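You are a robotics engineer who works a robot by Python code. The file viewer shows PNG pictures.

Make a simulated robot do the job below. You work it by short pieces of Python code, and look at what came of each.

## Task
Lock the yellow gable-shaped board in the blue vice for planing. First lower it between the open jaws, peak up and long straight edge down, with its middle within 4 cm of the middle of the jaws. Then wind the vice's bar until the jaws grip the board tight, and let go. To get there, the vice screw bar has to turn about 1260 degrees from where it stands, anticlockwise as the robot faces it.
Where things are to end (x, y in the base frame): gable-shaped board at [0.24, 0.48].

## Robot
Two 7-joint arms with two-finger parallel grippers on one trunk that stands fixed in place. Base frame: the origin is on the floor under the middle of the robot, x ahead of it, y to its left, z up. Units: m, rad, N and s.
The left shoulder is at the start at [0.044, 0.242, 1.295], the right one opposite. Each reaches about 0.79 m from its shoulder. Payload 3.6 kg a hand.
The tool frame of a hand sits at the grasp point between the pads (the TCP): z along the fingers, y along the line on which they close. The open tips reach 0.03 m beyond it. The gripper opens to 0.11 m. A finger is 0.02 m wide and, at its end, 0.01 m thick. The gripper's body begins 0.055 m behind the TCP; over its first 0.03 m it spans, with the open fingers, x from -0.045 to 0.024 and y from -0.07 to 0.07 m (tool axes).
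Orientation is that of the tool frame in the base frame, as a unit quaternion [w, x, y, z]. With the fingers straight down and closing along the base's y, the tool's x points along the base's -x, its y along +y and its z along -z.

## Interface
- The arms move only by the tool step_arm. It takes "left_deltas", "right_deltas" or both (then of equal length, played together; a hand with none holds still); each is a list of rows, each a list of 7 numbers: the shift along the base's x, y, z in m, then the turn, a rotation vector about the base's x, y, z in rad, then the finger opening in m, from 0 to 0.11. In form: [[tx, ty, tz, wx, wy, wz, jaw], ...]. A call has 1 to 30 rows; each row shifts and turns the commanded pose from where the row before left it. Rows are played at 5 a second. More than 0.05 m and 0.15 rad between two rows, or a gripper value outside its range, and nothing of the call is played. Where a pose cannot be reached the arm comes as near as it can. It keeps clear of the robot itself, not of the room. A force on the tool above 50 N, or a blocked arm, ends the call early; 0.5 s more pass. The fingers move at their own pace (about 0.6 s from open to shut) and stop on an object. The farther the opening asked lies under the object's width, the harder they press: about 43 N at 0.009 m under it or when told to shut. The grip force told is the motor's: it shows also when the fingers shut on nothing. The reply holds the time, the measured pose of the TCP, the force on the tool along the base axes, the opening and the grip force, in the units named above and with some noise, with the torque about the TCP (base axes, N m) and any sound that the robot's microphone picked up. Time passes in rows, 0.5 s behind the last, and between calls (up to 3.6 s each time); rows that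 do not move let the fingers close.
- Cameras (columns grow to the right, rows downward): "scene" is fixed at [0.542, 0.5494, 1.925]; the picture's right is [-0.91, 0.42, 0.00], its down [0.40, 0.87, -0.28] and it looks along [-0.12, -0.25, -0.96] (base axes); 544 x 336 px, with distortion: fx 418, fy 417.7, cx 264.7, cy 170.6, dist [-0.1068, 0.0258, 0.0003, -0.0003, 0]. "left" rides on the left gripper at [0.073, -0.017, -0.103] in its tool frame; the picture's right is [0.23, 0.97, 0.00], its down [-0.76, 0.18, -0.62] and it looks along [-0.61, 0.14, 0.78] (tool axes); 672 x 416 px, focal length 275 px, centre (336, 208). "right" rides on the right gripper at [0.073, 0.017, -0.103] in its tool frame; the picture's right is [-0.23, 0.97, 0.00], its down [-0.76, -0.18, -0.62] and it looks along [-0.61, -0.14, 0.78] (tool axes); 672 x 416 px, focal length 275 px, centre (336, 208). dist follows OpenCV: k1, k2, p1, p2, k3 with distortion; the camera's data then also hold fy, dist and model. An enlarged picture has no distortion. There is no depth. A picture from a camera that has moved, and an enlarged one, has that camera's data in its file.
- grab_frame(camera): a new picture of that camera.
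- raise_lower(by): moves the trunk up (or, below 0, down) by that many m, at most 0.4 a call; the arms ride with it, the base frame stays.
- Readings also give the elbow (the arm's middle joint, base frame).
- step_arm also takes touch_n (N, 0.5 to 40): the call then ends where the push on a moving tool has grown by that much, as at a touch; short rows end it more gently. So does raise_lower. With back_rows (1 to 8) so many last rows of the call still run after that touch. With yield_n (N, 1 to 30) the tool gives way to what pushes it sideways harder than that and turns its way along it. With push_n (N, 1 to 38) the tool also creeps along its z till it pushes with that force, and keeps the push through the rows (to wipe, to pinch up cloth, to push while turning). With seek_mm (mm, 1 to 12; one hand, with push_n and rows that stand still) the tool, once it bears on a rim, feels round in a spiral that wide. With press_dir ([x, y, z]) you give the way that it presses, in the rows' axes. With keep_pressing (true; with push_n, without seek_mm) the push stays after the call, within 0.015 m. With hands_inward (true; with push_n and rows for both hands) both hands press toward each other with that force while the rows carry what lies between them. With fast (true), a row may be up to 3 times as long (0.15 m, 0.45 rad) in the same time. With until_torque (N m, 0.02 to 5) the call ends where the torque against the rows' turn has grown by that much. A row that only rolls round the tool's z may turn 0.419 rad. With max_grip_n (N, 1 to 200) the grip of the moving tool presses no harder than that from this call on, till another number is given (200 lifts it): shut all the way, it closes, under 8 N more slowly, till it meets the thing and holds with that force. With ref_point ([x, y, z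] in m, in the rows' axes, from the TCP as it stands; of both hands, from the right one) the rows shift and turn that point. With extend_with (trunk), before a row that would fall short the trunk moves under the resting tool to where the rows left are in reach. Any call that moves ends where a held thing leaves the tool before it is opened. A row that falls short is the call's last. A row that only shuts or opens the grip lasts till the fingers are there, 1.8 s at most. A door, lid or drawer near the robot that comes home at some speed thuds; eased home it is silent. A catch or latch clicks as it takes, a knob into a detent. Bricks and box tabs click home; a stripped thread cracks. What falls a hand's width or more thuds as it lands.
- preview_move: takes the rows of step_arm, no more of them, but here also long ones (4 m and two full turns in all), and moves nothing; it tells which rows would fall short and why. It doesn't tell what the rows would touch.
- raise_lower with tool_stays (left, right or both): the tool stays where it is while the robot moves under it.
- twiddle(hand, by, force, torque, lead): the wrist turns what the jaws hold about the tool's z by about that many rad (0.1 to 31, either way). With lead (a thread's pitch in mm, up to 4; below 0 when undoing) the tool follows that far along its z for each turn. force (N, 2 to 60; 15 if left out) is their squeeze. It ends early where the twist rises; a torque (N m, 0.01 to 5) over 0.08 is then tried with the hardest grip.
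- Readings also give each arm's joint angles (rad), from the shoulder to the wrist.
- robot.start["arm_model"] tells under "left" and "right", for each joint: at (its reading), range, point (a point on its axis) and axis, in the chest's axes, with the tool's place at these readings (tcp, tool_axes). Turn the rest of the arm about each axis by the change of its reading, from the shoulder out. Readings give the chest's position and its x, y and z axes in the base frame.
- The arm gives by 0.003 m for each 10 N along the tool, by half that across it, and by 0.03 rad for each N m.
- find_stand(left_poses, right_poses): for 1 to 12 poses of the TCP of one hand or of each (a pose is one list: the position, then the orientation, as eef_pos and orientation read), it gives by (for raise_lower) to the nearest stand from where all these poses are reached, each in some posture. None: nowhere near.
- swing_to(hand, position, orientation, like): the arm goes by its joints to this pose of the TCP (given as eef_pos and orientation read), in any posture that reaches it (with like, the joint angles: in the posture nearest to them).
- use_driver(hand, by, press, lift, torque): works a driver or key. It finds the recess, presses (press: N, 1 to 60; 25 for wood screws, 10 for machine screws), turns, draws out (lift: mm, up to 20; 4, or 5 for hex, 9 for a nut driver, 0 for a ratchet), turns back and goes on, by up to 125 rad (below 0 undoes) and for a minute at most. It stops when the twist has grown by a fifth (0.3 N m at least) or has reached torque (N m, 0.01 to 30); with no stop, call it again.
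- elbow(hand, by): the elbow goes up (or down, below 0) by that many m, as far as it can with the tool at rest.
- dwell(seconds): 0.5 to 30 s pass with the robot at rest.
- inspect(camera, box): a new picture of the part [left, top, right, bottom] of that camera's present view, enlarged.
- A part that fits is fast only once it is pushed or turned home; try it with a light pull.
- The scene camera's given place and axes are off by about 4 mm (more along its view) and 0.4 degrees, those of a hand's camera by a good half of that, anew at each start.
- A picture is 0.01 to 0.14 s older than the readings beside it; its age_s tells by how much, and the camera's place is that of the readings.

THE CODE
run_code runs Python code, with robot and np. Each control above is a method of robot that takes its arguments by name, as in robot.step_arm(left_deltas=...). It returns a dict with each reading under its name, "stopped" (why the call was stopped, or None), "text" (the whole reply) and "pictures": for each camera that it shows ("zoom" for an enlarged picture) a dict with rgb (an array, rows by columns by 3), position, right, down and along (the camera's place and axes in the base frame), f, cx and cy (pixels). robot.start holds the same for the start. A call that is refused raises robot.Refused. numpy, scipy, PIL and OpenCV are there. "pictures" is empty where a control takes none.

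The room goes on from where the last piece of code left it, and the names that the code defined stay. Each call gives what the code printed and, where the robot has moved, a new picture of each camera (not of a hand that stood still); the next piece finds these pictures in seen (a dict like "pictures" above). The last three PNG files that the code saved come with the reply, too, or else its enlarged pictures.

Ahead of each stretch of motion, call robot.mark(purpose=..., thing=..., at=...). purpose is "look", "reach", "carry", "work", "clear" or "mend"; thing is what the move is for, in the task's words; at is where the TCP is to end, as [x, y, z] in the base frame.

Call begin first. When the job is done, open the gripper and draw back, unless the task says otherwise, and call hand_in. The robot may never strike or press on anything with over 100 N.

Request:
begin()

```text
The code runs in /workdir/runs/start0.
time: 0.0
left_eef_pos: [0.3149, 0.3376, 1.2204]
left_orientation: [0.0, 0.0, 1.0, 0.0]
left_ft_force: [0.5, -0.4, -0.1]
left_torque: [0.01, 0.01, 0.01]
left_gripper_width: 0.1098
left_grasp_force: 0.1
left_joint angles: [1.56, 1.344, -1.038, 2.262, 2.843, -2.499, 1.951]
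left_elbow: [0.1398, 0.5405, 1.3007]
right_eef_pos: [0.438, 0.0289, 1.2625]
right_orientation: [0.0, 0.0, 1.0, -0.001]
right_ft_force: [0.9, -0.9, 0.7]
right_torque: [-0.02, -0.01, 0.0]
right_gripper_width: 0.1102
right_grasp_force: 0.0
right_joint angles: [2.112, 0.075, -1.698, 1.36, -1.721, 1.937, -2.513]
right_elbow: [0.3257, -0.2359, 1.4341]
trunk travel left (down, up): [-0.409, 0.354]
chest position: [0.0243, 0.0005, 1.296]
chest axes: [[0.9977, 0.0, -0.0679], [0.0, 1.0, -0.0002], [0.0679, 0.0002, 0.9977]]
at 0 s; pictures: scene, right, left
```

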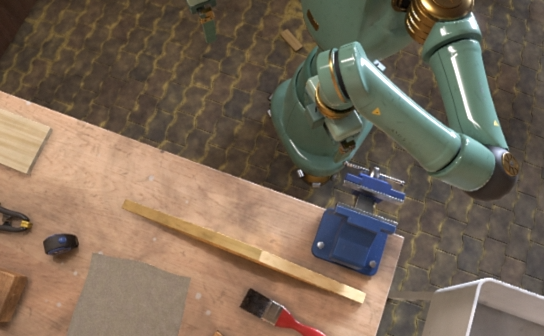

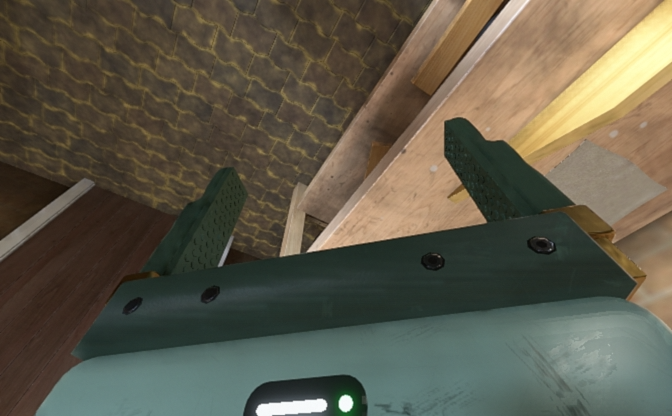

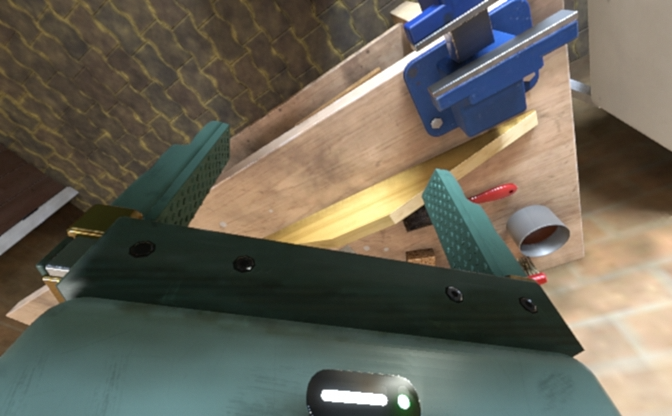

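```python
from PIL import Image
print(robot.start.keys())
for k,v in robot.start['pictures'].items():
    print(k,{a:b for a,b in v.items() if a!='rgb'})
print(robot.start['arm_model'])
def sv(p,name,sc=1):
    im=Image.fromarray(p['rgb'] if isinstance(p,dict) else p)
    if sc!=1: im=im.resize((int(im.width*sc),int(im.height*sc)),Image.LANCZOS)
    im.save(name)
z1=robot.inspect(camera='scene',box=[300,150,430,290])
print(z1['text'])
z1=z1['pictures']['zoom'];print({a:b for a,b in z1.items() if a!='rgb'},z1['rgb'].shape)
z2=robot.inspect(camera='scene',box=[110,170,380,330])['pictures']['zoom']
z3=robot.inspect(camera='left',box=[390,0,600,150])['pictures']['zoom']
sv(z1,'a.png');sv(z2,'b.png');sv(z3,'c.png')
```

```text
dict_keys(['stopped', 'text', 'time', 'left_eef_pos', 'left_orientation', 'left_ft_force', 'left_torque', 'left_gripper_width', 'left_grasp_force', 'left_joint angles', 'left_elbow', 'right_eef_pos', 'right_orientation', 'right_ft_force', 'right_torque', 'right_gripper_width', 'right_grasp_force', 'right_joint angles', 'right_elbow', 'trunk travel left (down, up)', 'chest position', 'chest axes', 'pictures', 'arm_model'])
scene {'position': array([0.542 , 0.5494, 1.925 ]), 'right': array([-0.9088,  0.4172,  0.    ]), 'down': array([ 0.4008,  0.8731, -0.2776]), 'along': array([-0.1158, -0.2523, -0.9607]), 'f': 418.0, 'cx': 264.7, 'cy': 170.6, 'fy': 417.7, 'dist': array([-0.1068,  0.0258,  0.0003, -0.0003,  0.    ]), 'model': 'radial', 'age_s': 0.117}
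right {'position': array([0.3652, 0.0463, 1.3663]), 'right': array([2.274e-01, 9.738e-01, 2.000e-04]), 'down': array([ 0.7616, -0.178 ,  0.623 ]), 'along': array([ 0.6068, -0.1415, -0.7822]), 'f': 275.1, 'cx': 336.0, 'cy': 208.0, 'age_s': 0.105}
left {'position': array([0.2416, 0.3191, 1.3225]), 'right': array([-2.275e-01,  9.737e-01, -7.000e-04]), 'down': array([0.7616, 0.1784, 0.6229]), 'along': array([ 0.6068,  0.1412, -0.7823]), 'f': 275.1, 'cx': 336.0, 'cy': 208.0, 'age_s': 0.092}
{'left': {'at': [1.55945, 1.34321, -1.03847, 2.26195, 2.84349, -2.49914, 1.9511], 'range': [[-1.15192, 2.96706], [-0.40143, 2.56563], [-2.56563, 2.56563], [0.03491, 2.51327], [-2.86234, 2.86234], [-2.86234, 2.86234], [-3.00197, 3.00197]], 'point': [[0.0194, 0.1734, 0.0003], [0.0194, 0.2415, 0.0003], [0.0406, 0.3326, 0.0001], [0.1145, 0.5397, 0.0141], [0.182, 0.487, 0.0588], [0.2813, 0.336, 0.1343], [0.285, 0.336, 0.0795]], 'axis': [[0.0, -1.0, -0.0002], [0.0109, -0.0002, 0.9999], [-0.2255, -0.9742, 0.0023], [0.4851, -0.1143, -0.8669], [-0.5072, 0.7708, -0.3855], [-0.8364, 0.3208, 0.4444], [-0.0679, 0.0, 0.9977]], 'slides': [False, False, False, False, False, False, False], 'tcp': [0.2942, 0.336, -0.0552], 'tool_axes': [[-0.9977, -0.0009, -0.0679], [-0.0009, 1.0, 0.0], [0.0679, 0.0, -0.9977]]}, 'right': {'at': [2.1115, 0.07487, -1.69751, 1.35909, -1.72107, 1.93732, -2.51258], 'range': [[-1.15192, 2.96706], [-0.40143, 2.56563], [-2.56563, 2.56563], [0.03491, 2.51327], [-2.86234, 2.86234], [-2.86234, 2.86234], [-3.00197, 3.00197]], 'point': [[0.0194, -0.1739, 0.0002], [0.0194, -0.242, 0.0002], [0.0995, -0.249, 0.0483], [0.2899, -0.2365, 0.1584], [0.3416, -0.157, 0.1771], [0.4014, 0.0293, 0.1849], [0.4052, 0.0293, 0.13]], 'axis': [[0.0, -1.0, -0.0002], [0.515, 0.0002, -0.8572], [0.8548, -0.0749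, 0.5136], [-0.5028, 0.1258, 0.8552], [0.3054, 0.9514, 0.0396], [-0.4744, 0.7002, -0.5335], [0.0679, 0.0002, -0.9977]], 'slides': [False, False, False, False, False, False, False], 'tcp': [0.4143, 0.0293, -0.0047], 'tool_axes': [[-0.9977, -0.0002, -0.0679], [-0.0002, 1.0, 0.0002], [0.0679, 0.0002, -0.9977]]}}
2.32 times; it has an f, cx and cy of its own
{'position': array([0.542 , 0.5494, 1.925 ]), 'right': array([-0.9088,  0.4172,  0.    ]), 'down': array([ 0.4008,  0.8731, -0.2776]), 'along': array([-0.1158, -0.2523, -0.9607]), 'f': 969.0, 'cx': 34.4, 'cy': 48.5, 'age_s': 0.117} (333, 544, 3)
at 0 s; pictures: a.png, b.png, c.png
```

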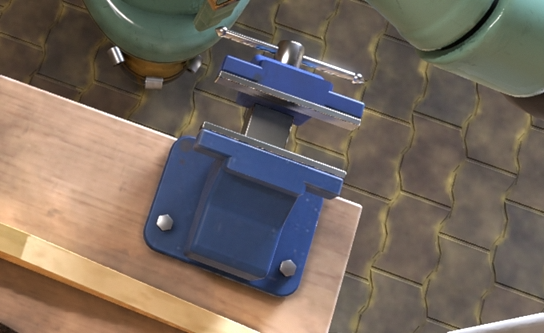

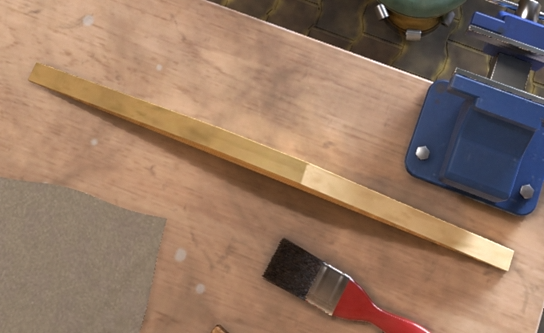

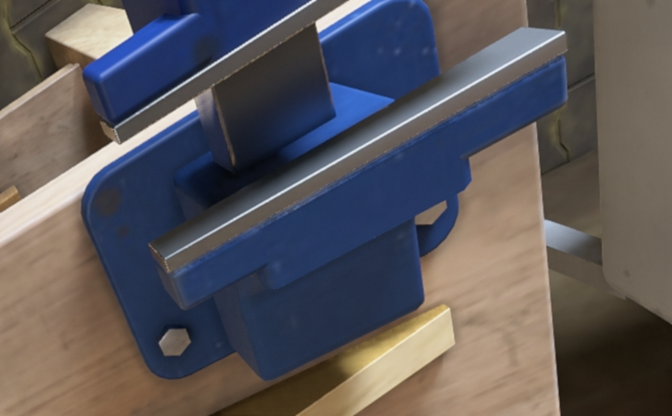

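```python
za=robot.inspect(camera='scene',box=[335,155,415,215])['pictures']['zoom']
zb=robot.inspect(camera='scene',box=[305,195,405,280])['pictures']['zoom']
zc=robot.inspect(camera='left',box=[260,90,560,270])['pictures']['zoom']
for z in (za,zb,zc): print({a:b for a,b in z.items() if a!='rgb'},z['rgb'].shape)
sv(za,'a.png',2);sv(zb,'b.png',2);sv(zc,'c.png',2)
```

```text
{'position': array([0.542 , 0.5494, 1.925 ]), 'right': array([-0.9088,  0.4172,  0.    ]), 'down': array([ 0.4008,  0.8731, -0.2776]), 'along': array([-0.1158, -0.2523, -0.9607]), 'f': 2281.3, 'cx': -337.0, 'cy': 86.4, 'age_s': 0.117} (333, 544, 3)
{'position': array([0.542 , 0.5494, 1.925 ]), 'right': array([-0.9088,  0.4172,  0.    ]), 'down': array([ 0.4008,  0.8731, -0.2776]), 'along': array([-0.1158, -0.2523, -0.9607]), 'f': 1595.8, 'cx': -78.3, 'cy': -93.4, 'age_s': 0.117} (333, 544, 3)
{'position': array([0.2416, 0.3191, 1.3225]), 'right': array([-2.275e-01,  9.737e-01, -7.000e-04]), 'down': array([0.7616, 0.1784, 0.6229]), 'along': array([ 0.6068,  0.1412, -0.7823]), 'f': 616.2, 'cx': 170.2, 'cy': 270.7, 'age_s': 0.092} (416, 672, 3)
at 0 s; pictures: a.png, b.png, c.png
```

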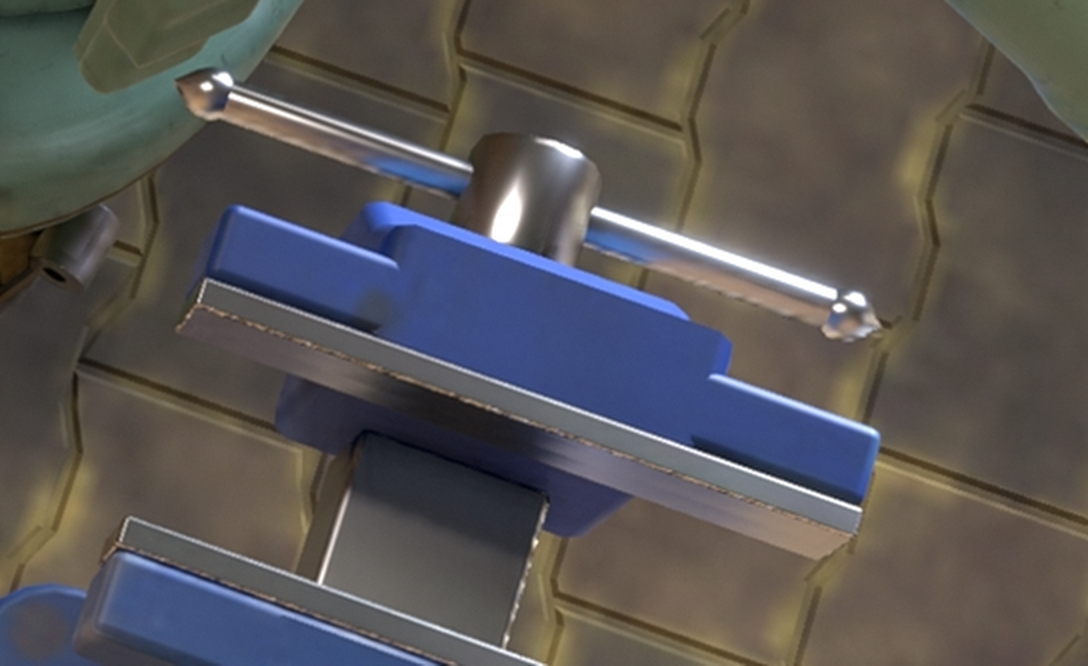

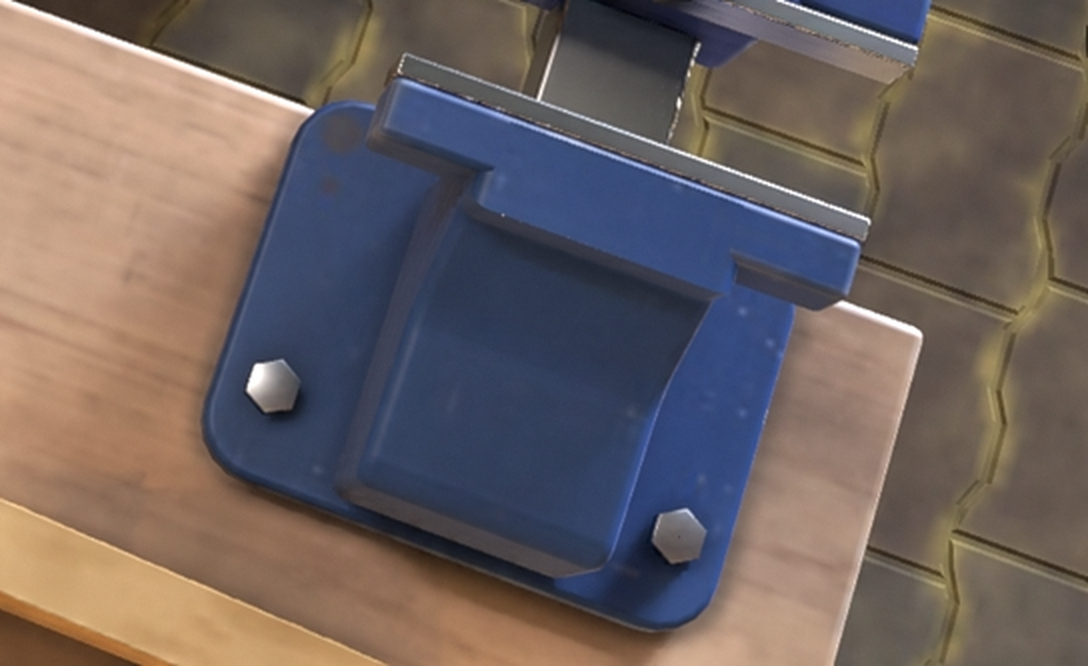

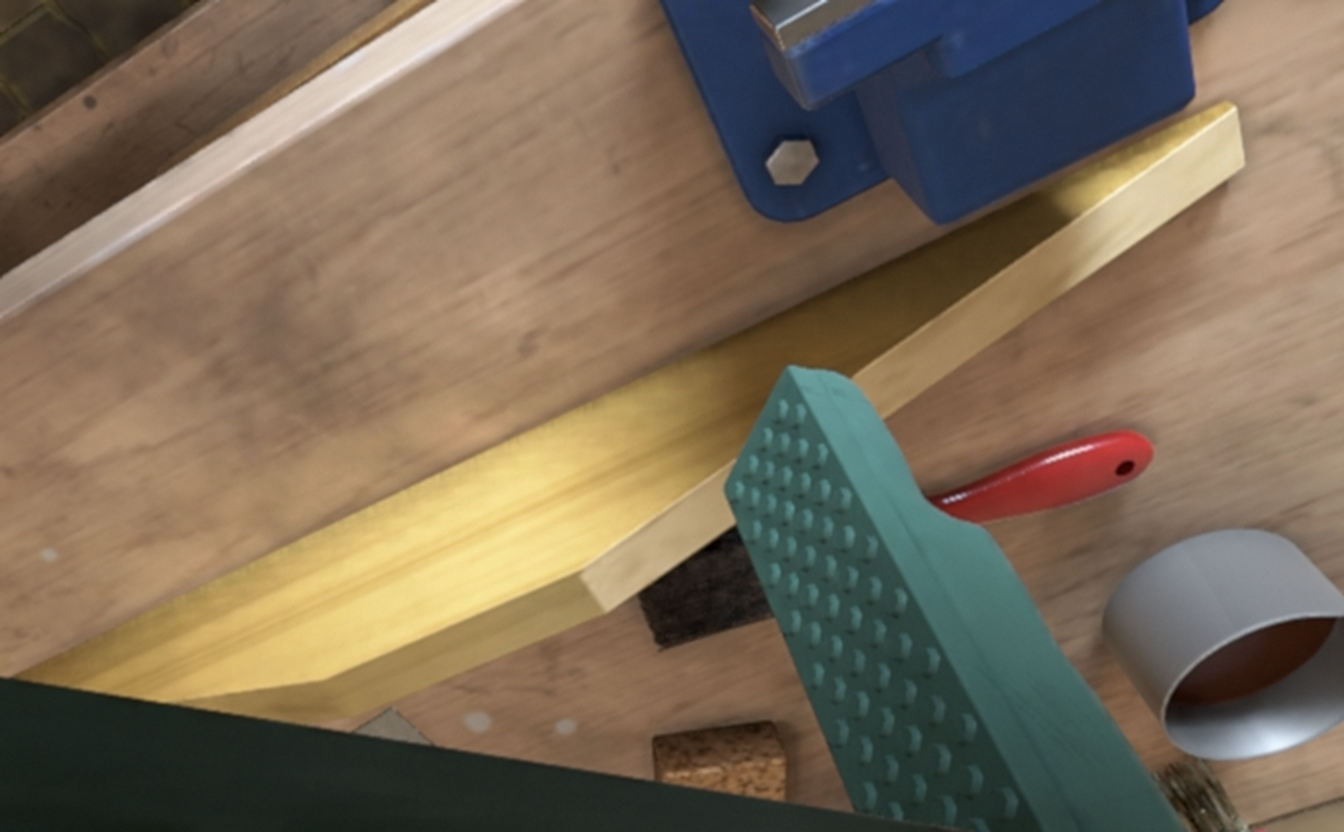

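```python
zd=robot.inspect(camera='scene',box=[110,185,250,270])['pictures']['zoom']
ze=robot.inspect(camera='scene',box=[240,230,380,315])['pictures']['zoom']
zf=robot.inspect(camera='right',box=[400,0,672,220])['pictures']['zoom']
sv(zd,'a.png',2);sv(ze,'b.png',2);sv(zf,'c.png',2)
def ray(p,u,v,sc=1):
    u=(u+0.5)/sc-0.5; v=(v+0.5)/sc-0.5
    if 'dist' in p and p.get('dist') is not None:
        import cv2
        K=np.array([[p['f'],0,p['cx']],[0,p.get('fy',p['f']),p['cy']],[0,0,1]])
        x,y=cv2.undistortPoints(np.array([[[u,v]]],float),K,np.array(p['dist']))[0,0]
    else:
        x=(u-p['cx'])/p['f'];y=(v-p['cy'])/p['f']
    d=np.array(p['along'])+x*np.array(p['right'])+y*np.array(p['down'])
    return np.array(p['position']),d/np.linalg.norm(d)
def tri(*rs):
    A=np.zeros((3,3));b=np.zeros(3)
    for o,d in rs:
        M=np.eye(3)-np.outer(d,d);A+=M;b+=M@o
    P=np.linalg.solve(A,b)
    return P,[round(float(np.linalg.norm(np.cross(P-o,d))),4) for o,d in rs]
def onz(r,z):
    o,d=r;return o+d*(z-o[2])/d[2]
def proj(p,P,sc=1):
    q=np.array(P)-p['position'];z=q@p['along'];x=q@p['right']/z;y=q@p['down']/z
    if 'dist' in p:
        k1,k2,p1,p2,k3=p['dist'];r2=x*x+y*y;f=1+k1*r2+k2*r2*r2
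        x,y=x*f+2*p1*x*y+p2*(r2+2*x*x),y*f+p1*(r2+2*y*y)+2*p2*x*y
    return (np.array([p['cx']+p['f']*x,p['cy']+p.get('fy',p['f'])*y])+0.5)*sc-0.5
np.set_printoptions(precision=4,suppress=True)
print('fixed jaw right end inner',tri(ray(zb,404,54,2),ray(z3,150,243)))
print('fixed jaw right end outer',tri(ray(zb,398,76,2),ray(z3,166,263)))
print('fixed jaw left end inner',tri(ray(zb,869,219,2),ray(z3,521,28)))
print('fixed jaw left end outer',tri(ray(zb,864,240,2),ray(z3,565,32)))
print('mov jaw right inner',tri(ray(za,196,304,2),ray(z3,118,128)))
print('bolt',tri(ray(zb,272,385,2),ray(z3,175,342)))
print('slide',tri(ray(za,366,432,2),ray(z3,213,85)))
```

```text
fixed jaw right end inner (array([0.306 , 0.442 , 0.9852]), [0.0018, 0.0018])
fixed jaw right end outer (array([0.3114, 0.4487, 0.9918]), [0.0029, 0.0029])
fixed jaw left end inner (array([0.2059, 0.5422, 0.9848]), [0.0007, 0.0007])
fixed jaw left end outer (array([0.209 , 0.5485, 0.9952]), [0.0042, 0.0042])
mov jaw right inner (array([0.2711, 0.4092, 0.9903]), [0.0039, 0.0039])
bolt (array([0.3704, 0.5109, 0.8959]), [0.0034, 0.0034])
slide (array([0.2488, 0.4452, 0.9746]), [0.0013, 0.0013])
at 0 s; pictures: a.png, b.png, c.png
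```

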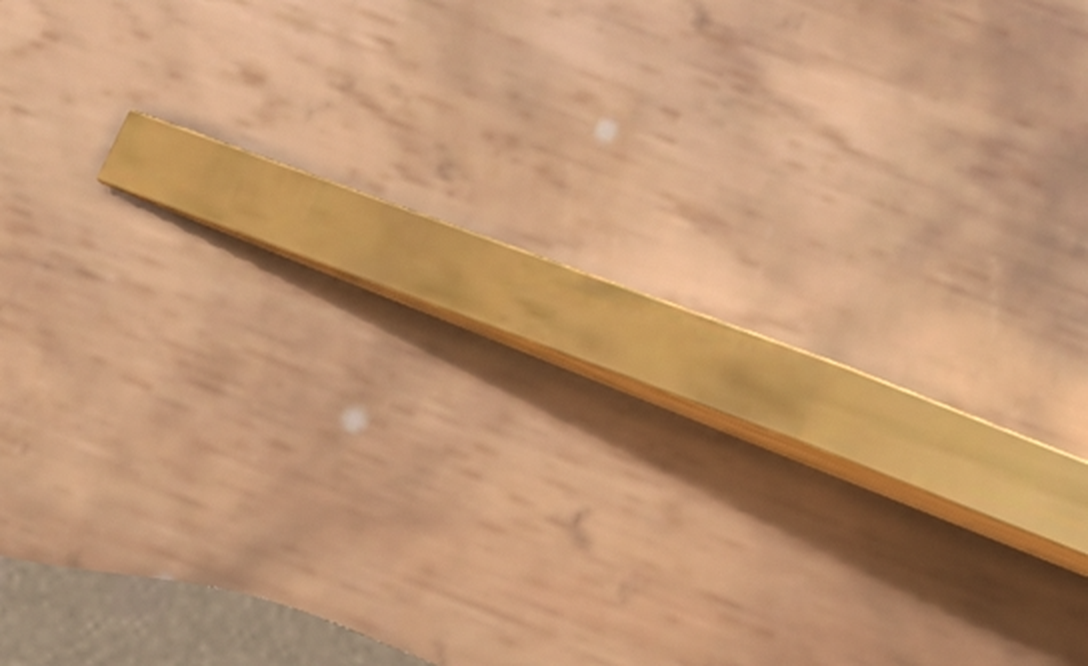

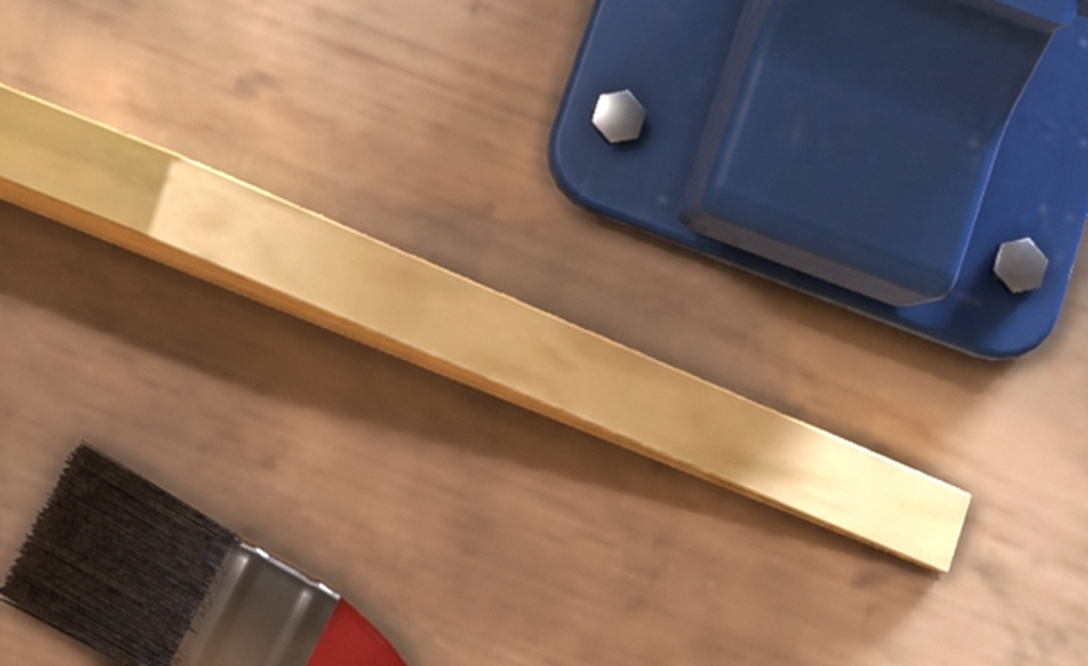

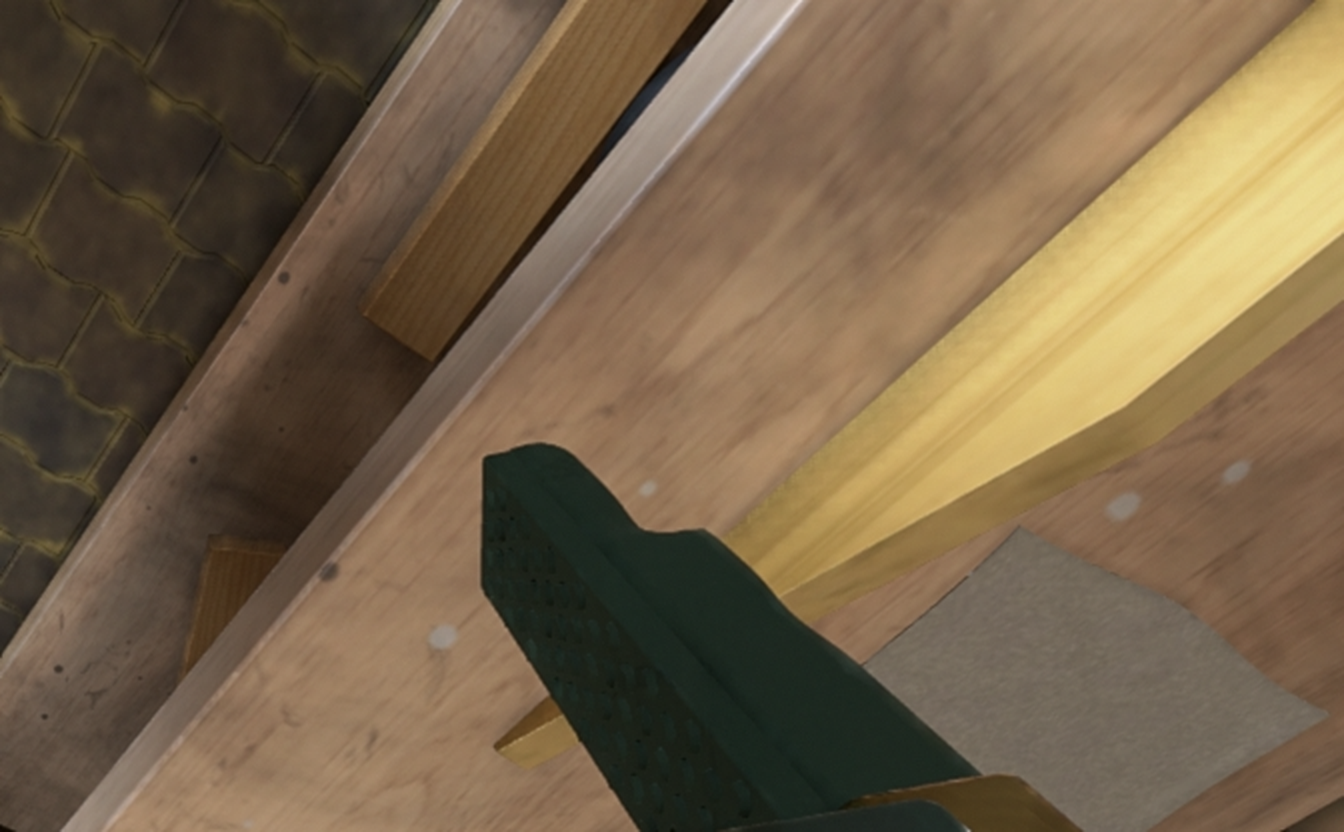

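```python
print('L end near',tri(ray(ze,969,495,2),ray(zc,1236,104,2)))
print('L end far',tri(ray(ze,947,571,2),ray(zc,1246,165,2)))
print('L peak near',tri(ray(ze,174,158,2),ray(zc,581,572,2)))
print('L peak far',tri(ray(ze,149,231,2),ray(zc,607,612,2)))
print('R peak near',tri(ray(zd,838,364,2),ray(zc,327,680,2),ray(zf,1120,410,2)))
print('R peak near LR',tri(ray(zc,327,680,2),ray(zf,1120,410,2)))
print('R end near',tri(ray(zd,132,111,2),ray(zf,499,752,2)))
print('R end far',tri(ray(zd,98,180,2),ray(zf,526,768,2)))
print('spot1',tri(ray(z2,181,255),ray(zc,478,721,2),ray(zf,1124,506,2)), tri(ray(zc,478,721,2),ray(zf,1124,506,2)))
print('spot2',tri(ray(z2,200,289),ray(zc,566,727,2),ray(zf,1237,472,2)), tri(ray(zc,566,727,2),ray(zf,1237,472,2)))
print('spot3',tri(ray(zd,605,131,2),ray(zc,49,554,2),ray(zf,648,488,2)))
print('sandpaper',tri(ray(z2,167,218),ray(zc,393,708,2),ray(zf,1019,526,2)))
for z in (0.98,0.985,0.99):
    print(z)
    for nm,r in [('fixR',ray(zb,404,54,2)),('fixL',ray(zb,869,219,2)),('movR',ray(za,196,304,2)),('movL',ray(za,858,535,2))]:
        print(nm,onz(r,z))
for z in (0.9,0.92,0.94):
    print(z,[onz(ray(za,u,v,2),z) for u,v in [(205,93),(853,315),(533,203)]])
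```

```text
L end near (array([0.3198, 0.6623, 0.8805]), [0.0036, 0.0036])
L end far (array([0.3377, 0.6792, 0.8826]), [0.0033, 0.0033])
L peak near (array([0.5093, 0.4702, 0.9714]), [0.0029, 0.0029])
L peak far (array([0.5249, 0.4863, 0.9724]), [0.0028, 0.0028])
R peak near (array([0.5827, 0.3916, 0.9767]), [0.0052, 0.0029, 0.0033])
R peak near LR (array([0.5792, 0.3925, 0.9781]), [0.0014, 0.0014])
R end near (array([0.7691, 0.2004, 0.8891]), [0.0035, 0.0035])
R end far (array([0.7876, 0.217 , 0.8859]), [0.0037, 0.0037])
spot1 (array([0.6897, 0.4978, 0.8789]), [0.0047, 0.0032, 0.0043]) (array([0.6824, 0.4948, 0.8848]), [0.0022, 0.0022])
spot2 (array([0.6832, 0.5439, 0.8791]), [0.0051, 0.0031, 0.0045]) (array([0.6753, 0.5399, 0.8856]), [0.002, 0.002])
spot3 (array([0.6279, 0.2697, 0.8778]), [0.005, 0.0028, 0.0043])
sandpaper (array([0.6889, 0.4507, 0.88  ]), [0.0048, 0.0028, 0.0038])
0.98
fixR [0.306  0.4403 0.98  ]
fixL [0.2035 0.5424 0.98  ]
movR [0.2713 0.4052 0.98  ]
movL [0.1679 0.508  0.98  ]
0.985
fixR [0.3073 0.4409 0.985 ]
fixL [0.2052 0.5424 0.985 ]
movR [0.2727 0.406  0.985 ]
movL [0.1698 0.5082 0.985 ]
0.99
fixR [0.3085 0.4414 0.99  ]
fixL [0.207  0.5424 0.99  ]
movR [0.2741 0.4068 0.99  ]
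movL [0.1718 0.5084 0.99  ]
0.9 [array([0.2226, 0.3485, 0.9   ]), array([0.1112, 0.4589, 0.9   ]), array([0.1655, 0.4043, 0.9   ])]
0.92 [array([0.2288, 0.3524, 0.92  ]), array([0.1196, 0.4606, 0.92  ]), array([0.1729, 0.4071, 0.92  ])]
0.94 [array([0.2351, 0.3563, 0.94  ]), array([0.128 , 0.4624, 0.94  ]), array([0.1802, 0.4099, 0.94  ])]
at 0 s; pictures: none, as the robot has not moved
```

```python
from scipy.spatial.transform import Rotation as Rot, Slerp
from scipy.optimize import least_squares
AM=robot.start['arm_model']['left']
lo=np.array(AM['range'])[:,0];hi=np.array(AM['range'])[:,1]
last=robot.start
def chest(r): return np.array(r['chest position']),np.array(r['chest axes']).T
def fk(q,ch=None,full=False):
    cp,cR=ch or chest(last)
    R=np.eye(3);t=np.zeros(3);pts=[]
    for i in range(7):
        a=np.array(AM['axis'][i]);a/=np.linalg.norm(a);p=np.array(AM['point'][i])
        pts.append(cp+cR@(R@p+t))
        Ri=Rot.from_rotvec(a*(q[i]-AM['at'][i])).as_matrix()
        t=R@(p-Ri@p)+t;R=R@Ri
    P=cp+cR@(R@np.array(AM['tcp'])+t);M=cR@R@np.array(AM['tool_axes']).T
    return (P,M,np.array(pts)) if full else (P,M)
print(fk(last['left_joint angles'],full=True))
def q2R(q): return Rot.from_quat([q[1],q[2],q[3],q[0]]).as_matrix()
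def R2q(R):
    q=Rot.from_matrix(R).as_quat();return [float(q[3]),float(q[0]),float(q[1]),float(q[2])]
def ik(P,M,q0,ch=None,w=1e-3):
    def f(q):
        p,m=fk(q,ch);return np.r_[p-P,0.3*Rot.from_matrix(m@M.T).as_rotvec(),w*(q-q0)]
    s=least_squares(f,np.clip(q0,lo+1e-3,hi-1e-3),bounds=(lo,hi));return s.x,np.linalg.norm(s.fun[:6])
# bundle adjustment
OBS={
'fRi':[('s',zb,404,54,2),('l',z3,150,243,1)],
'fLi':[('s',zb,869,219,2),('l',z3,521,28,1)],
'fRo':[('s',zb,398,76,2),('l',z3,166,263,1)],
'fLo':[('s',zb,864,240,2),('l',z3,565,32,1)],
'mRi':[('s',za,196,304,2),('l',z3,118,128,1)],
'bolt':[('s',zb,272,385,2),('l',z3,175,342,1)],
'Ln':[('s',ze,969,495,2),('l',zc,1236,104,2)],
'Lf':[('s',ze,947,571,2),('l',zc,1246,165,2)],
'Lpn':[('s',ze,174,158,2),('l',zc,581,572,2)],
'Lpf':[('s',ze,149,231,2),('l',zc,607,612,2)],
'Rpn':[('s',zd,838,364,2),('l',zc,327,680,2),('r',zf,1120,410,2)],
'Rn':[('s',zd,132,111,2),('r',zf,499,752,2)],
'Rf':[('s',zd,98,180,2),('r',zf,526,768,2)],
's1':[('s',z2,181,255,1),('l',zc,478,721,2),('r',zf,1124,506,2)],
's2':[('s',z2,200,289,1),('l',zc,566,727,2),('r',zf,1237,472,2)],
's3':[('s',zd,605,131,2),('l',zc,49,554,2),('r',zf,648,488,2)],
'sp':[('s',z2,167,218,1),('l',zc,393,708,2),('r',zf,1019,526,2)],
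}
CE={k:np.zeros(6) for k in 'slr'}
def corr(c,p,e=None):
    e=CE[c] if e is None else e
    B=np.array([p['right'],p['down'],p['along']]).T
    B2=B@Rot.from_rotvec(e[3:]).as_matrix()
    o=dict(p);o['position']=np.array(p['position'])+B@e[:3];o['right'],o['down'],o['along']=B2.T
    return o
def ba(OBS):
    names=list(OBS);X0=np.array([tri(*[ray(corr(c,p),u,v,s) for c,p,u,v,s in OBS[k]])[0] for k in names])
    sig={'s':np.r_[.003,.003,.006,[np.radians(.3)]*3],'l':np.r_[.0018,.0018,.003,[np.radians(.18)]*3]};sig['r']=sig['l']
    def f(x):
        E={c:x[6*i:6*i+6] for i,c in enumerate('slr')};X=x[18:].reshape(-1,3)
        r=[E[c]/sig[c]*0.8 for c in 'slr']
        for k,P in zip(names,X):
            for c,p,u,v,s in OBS[k]:
                o,d=ray(corr(c,p,E[c]),u,v,s);r.append(np.cross(P-o,d)/0.0007)
        return np.concatenate(r)
    s=least_squares(f,np.r_[CE['s'],CE['l'],CE['r'],X0.ravel()],loss='soft_l1',f_scale=1.5,x_scale=0.002)
    for i,c in enumerate('slr'): CE[c]=s.x[6*i:6*i+6]
    out={}
    for k in names:
        P,e=tri(*[ray(corr(c,p),u,v,s_) for c,p,u,v,s_ in OBS[k]]);out[k]=P;print(k,P,e)
    print(CE);return out
X=ba(OBS)
```

```text
(array([0.3141, 0.3367, 1.2211]), array([[-1.    , -0.0018,  0.0013],
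       [-0.0018,  1.    , -0.0001],
       [-0.0013, -0.    , -1.    ]]), array([[0.0437, 0.1739, 1.2949],
       [0.0437, 0.242 , 1.2949],
       [0.0647, 0.3331, 1.2933],
       [0.1392, 0.5403, 1.3023],
       [0.2096, 0.4876, 1.3424],
       [0.3139, 0.3367, 1.4111],
       [0.3139, 0.3367, 1.3562]]))
fRi [0.3035 0.4427 0.9913] [0.0013, 0.0013]
fLi [0.2036 0.5431 0.9878] [0.0039, 0.0039]
fRo [0.3089 0.4493 0.9976] [0.0001, 0.0001]
fLo [0.2067 0.5496 0.9977] [0.0011, 0.0011]
mRi [0.269  0.4102 0.9964] [0.0007, 0.0007]
bolt [0.3673 0.511  0.9032] [0.0002, 0.0002]
Ln [0.3171 0.6621 0.886 ] [0.0003, 0.0003]
Lf [0.335  0.6788 0.8882] [0.0001, 0.0001]
Lpn [0.5045 0.4704 0.9784] [0.0003, 0.0003]
Lpf [0.5201 0.4864 0.9792] [0.0001, 0.0001]
Rpn [0.58   0.3913 0.9784] [0.0008, 0.0011, 0.0004]
Rn [0.7641 0.2003 0.8896] [0.0002, 0.0002]
Rf [0.7826 0.2167 0.8862] [0.0, 0.0]
s1 [0.6865 0.497  0.881 ] [0.0005, 0.0006, 0.0002]
s2 [0.6802 0.5431 0.881 ] [0.0003, 0.0005, 0.0004]
s3 [0.6243 0.2698 0.8809] [0.0003, 0.0003, 0.0004]
sp [0.6855 0.45   0.8823] [0.0002, 0.0004, 0.0003]
{'s': array([ 0.002 ,  0.0007,  0.0012,  0.0015,  0.0049, -0.0005]), 'l': array([-0.0006,  0.0009, -0.0011, -0.0019,  0.0016,  0.0004]), 'r': array([ 0.    , -0.0004,  0.0014,  0.    , -0.002 , -0.0001])}
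at 0 s; pictures: none, as the robot has not moved
```

```python
zg=robot.inspect(camera='left',box=[395,0,515,115])['pictures']['zoom']
zh=robot.inspect(camera='left',box=[480,0,592,70])['pictures']['zoom']
zi=robot.inspect(camera='scene',box=[325,175,410,235])['pictures']['zoom']
sv(zg,'a.png',2);sv(zh,'b.png',2);sv(zi,'c.png',2)
```

```text
at 0 s; pictures: a.png, b.png, c.png
```

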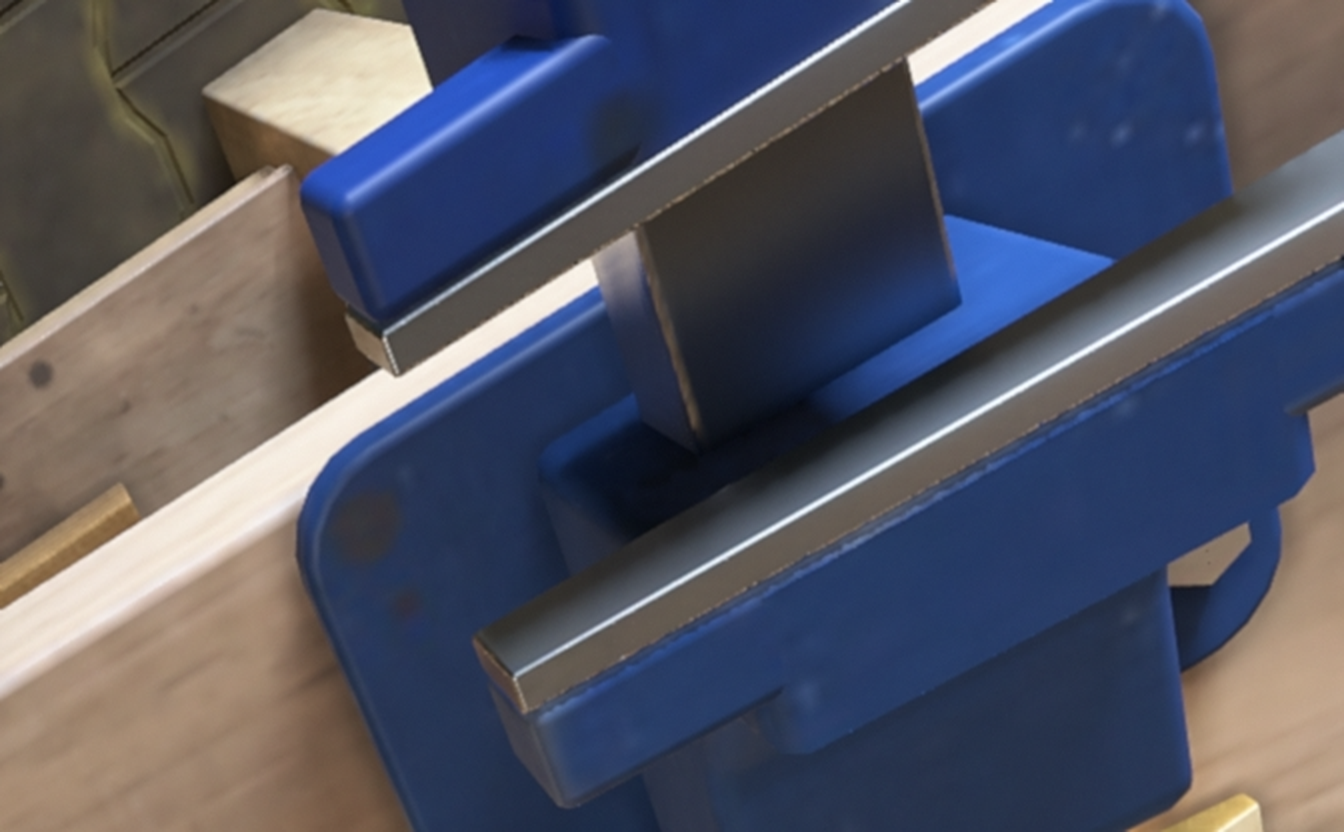

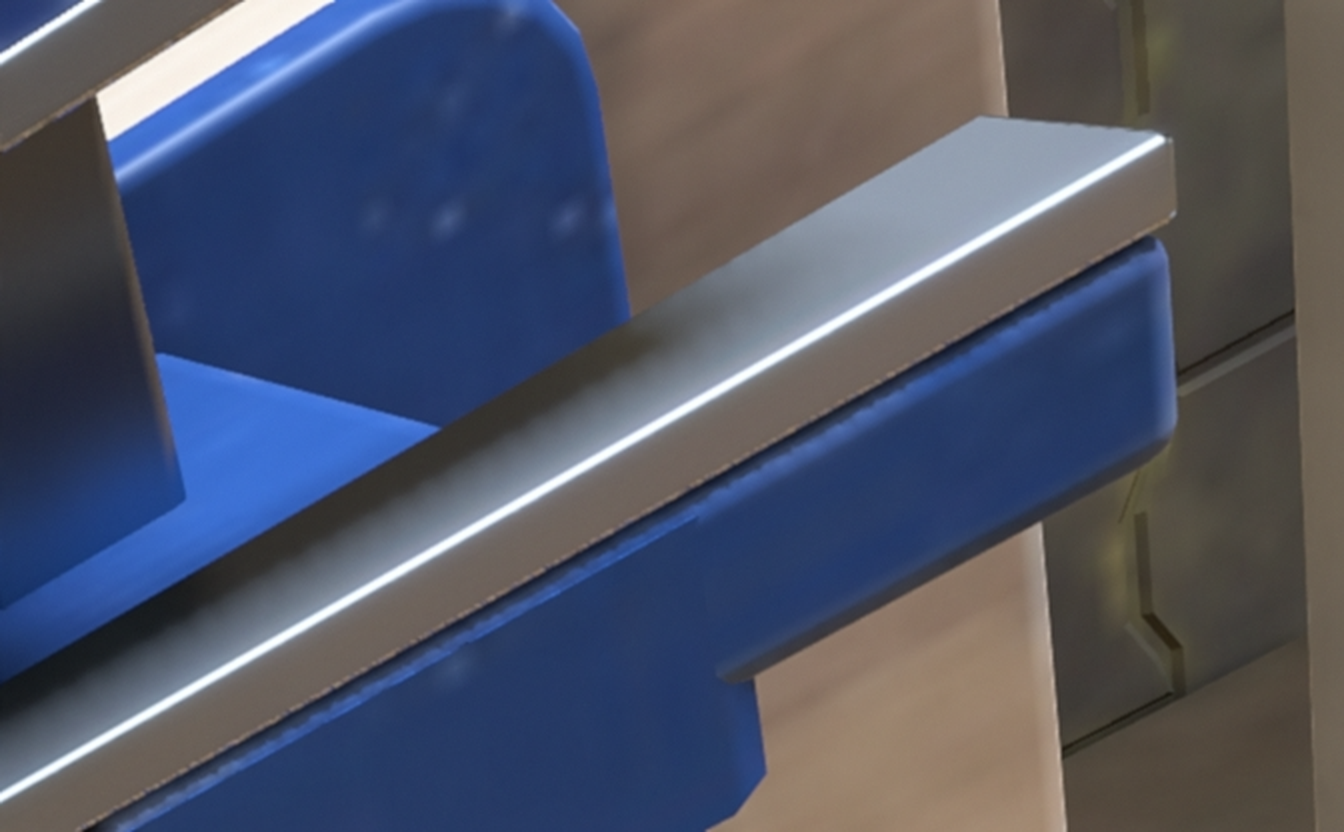

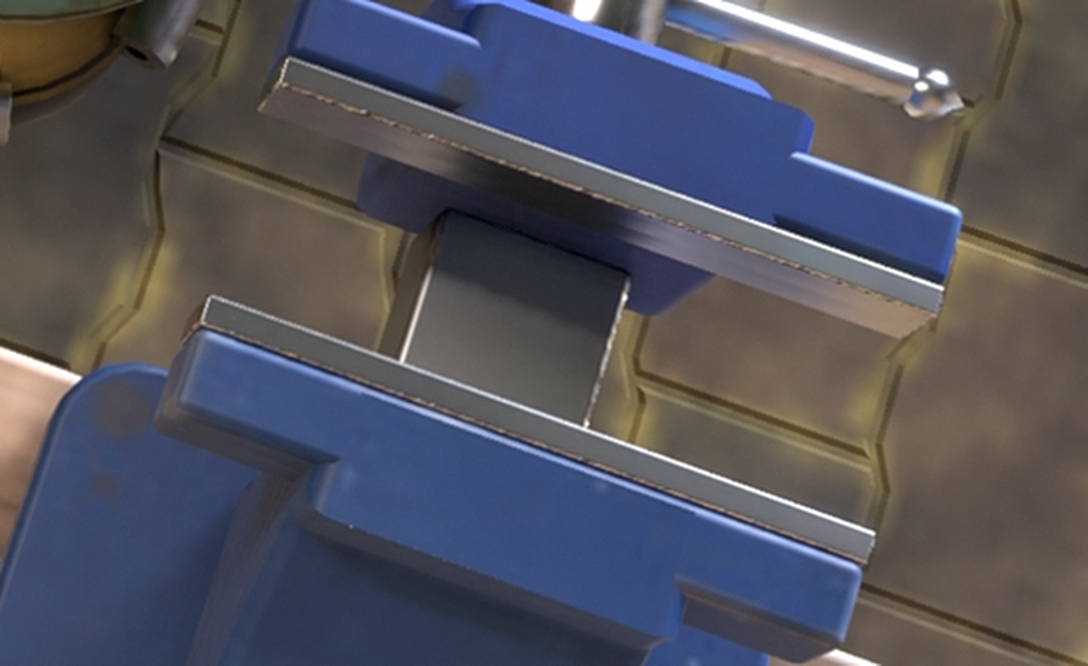

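```python
OBS.update({
'fRi':[('s',zi,211,295,2),('l',zg,517,676,2)],
'fRo':[('s',zi,201,324,2),('l',zg,526,713,2)],
'fLi':[('s',zi,875,532,2),('l',zh,1170,137,2)],
'fLo':[('s',zi,868,561,2),('l',zh,1175,214,2)],
'mRi':[('s',zi,279,83,2),('l',zg,396,376,2)],
'mRo':[('s',zi,288,58,2),('l',zg,385,333,2)],
})
X=ba(OBS)
uu=X['fLi']+X['fLo']-X['fRi']-X['fRo'];uu[2]=0;uu/=np.linalg.norm(uu);nn=np.array([uu[1],-uu[0],0]);zz=np.array([0,0,1.])
print('n',nn,np.degrees(np.arctan2(nn[1],nn[0])))
O=(X['fLi']+X['fRi'])/2;O[2]=0
def V(P): return np.array([(P-O)@nn,(P-O)@uu,P[2]])
def W(a,b,c): return O+a*nn+b*uu+c*zz
def onpl(r,nv,P0):
    o,d=r;return o+d*((P0-o)@nv)/(d@nv)
for k in ['fRi','fLi','fRo','fLo','mRi','mRo']: print(k,V(X[k]))
S=lambda p,u,v,s=2: ray(corr('s',p),u,v,s)
L=lambda p,u,v,s=2: ray(corr('l',p),u,v,s)
print('plate low',V(onpl(L(zg,473,638),nn,O)),V(onpl(L(zh,978,116),nn,O)))
# slide edges: intersection of planes
def edge(r1,r2,r3,r4):
    nv=np.cross(r1[1],r2[1]);return [V(onpl(r,nv,r1[0])) for r in (r3,r4)]
print('slide R edge',edge(S(zi,443,222),S(zi,402,358),L(zg,640,228),L(zg,698,450)))
print('slide L edge',edge(S(zi,628,275),S(zi,586,425),L(zg,908,60),L(zg,960,302)))
for z in (0.92,0.93,0.94,0.95):
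    print(z,[V(onz(S(za,u,v),z)) for u,v in [(178,82),(205,93),(232,103),(465,180),(592,226),(830,310),(853,315),(882,328)]])
```

```text
fRi [0.3059 0.4454 1.0051] [0.0, 0.0]
fLi [0.2062 0.5451 1.0054] [0.0001, 0.0001]
fRo [0.3106 0.4497 1.0045] [0.0003, 0.0003]
fLo [0.2103 0.5496 1.005 ] [0.0001, 0.0001]
mRi [0.2721 0.4111 1.0044] [0.0003, 0.0003]
bolt [0.3673 0.5114 0.9025] [0.0003, 0.0003]
Ln [0.3171 0.6627 0.8853] [0.0003, 0.0003]
Lf [0.335  0.6794 0.8876] [0.0001, 0.0001]
Lpn [0.5048 0.4707 0.9777] [0.0003, 0.0003]
Lpf [0.5204 0.4868 0.9786] [0.0001, 0.0001]
Rpn [0.5805 0.3915 0.9777] [0.0008, 0.0011, 0.0004]
Rn [0.7649 0.2003 0.8888] [0.0002, 0.0002]
Rf [0.7834 0.2168 0.8854] [0.0, 0.0]
s1 [0.6871 0.4974 0.8802] [0.0005, 0.0006, 0.0002]
s2 [0.6808 0.5435 0.8802] [0.0003, 0.0006, 0.0004]
s3 [0.6248 0.2699 0.8802] [0.0003, 0.0004, 0.0004]
sp [0.6861 0.4504 0.8816] [0.0002, 0.0003, 0.0003]
mRo [0.2677 0.4073 1.0045] [0.0, 0.0]
{'s': array([ 0.0016,  0.0008,  0.0002,  0.0013,  0.0051, -0.0009]), 'l': array([-0.0004,  0.0007, -0.0012, -0.0021,  0.0014,  0.0004]), 'r': array([-0.0001, -0.0003,  0.0015, -0.0001, -0.0021, -0.0001])}
n [0.7063 0.7079 0.    ] 45.062924045153565
fRi [-0.0001 -0.0705  1.0051]
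fLi [0.0001 0.0705 1.0054]
fRo [ 0.0063 -0.0708  1.0045]
fLo [0.0062 0.0707 1.005 ]
mRi [-0.0482 -0.0708  1.0044]
mRo [-0.054  -0.0704  1.0045]
plate low [ 0.     -0.0714  0.9825] [0.     0.0705 0.9814]
slide R edge [array([-0.0294, -0.0203,  0.9389]), array([ 0.0158, -0.0169,  0.9186])]
slide L edge [array([-0.0301,  0.021 ,  0.9422]), array([0.0103, 0.023 , 0.9358])]
0.92 [array([-0.1239, -0.0819,  0.92  ]), array([-0.1235, -0.0753,  0.92  ]), array([-0.1234, -0.0687,  0.92  ]), array([-0.1243, -0.0131,  0.92  ]), array([-0.1238,  0.0173,  0.92  ]), array([-0.1235,  0.0736,  0.92  ]), array([-0.1242,  0.0788,  0.92  ]), array([-0.1236,  0.0858,  0.92  ])]
0.93 [array([-0.1203, -0.0827,  0.93  ]), array([-0.1199, -0.0761,  0.93  ]), array([-0.1198, -0.0696,  0.93  ]), array([-0.1207, -0.0146,  0.93  ]), array([-0.1202,  0.0155,  0.93  ]), array([-0.1199,  0.0713,  0.93  ]), array([-0.1206,  0.0764,  0.93  ]), array([-0.1199,  0.0833,  0.93  ])]
0.94 [array([-0.1166, -0.0835,  0.94  ]), array([-0.1163, -0.077 ,  0.94  ]), array([-0.1161, -0.0706,  0.94  ]), array([-0.117 , -0.0161,  0.94  ]), array([-0.1166,  0.0137,  0.94  ]), array([-0.1163,  0.0689,  0.94  ]), array([-0.117,  0.074,  0.94 ]), array([-0.1163,  0.0809,  0.94  ])]
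0.95 [array([-0.113 , -0.0843,  0.95  ]), array([-0.1127, -0.0779,  0.95  ]), array([-0.1125, -0.0715,  0.95  ]), array([-0.1134, -0.0175,  0.95  ]), array([-0.113 ,  0.0119,  0.95  ]), array([-0.1127,  0.0666,  0.95  ]), array([-0.1133,  0.0716,  0.95  ]), array([-0.1127,  0.0784,  0.95  ])]
at 0 s; pictures: none, as the robot has not moved
```

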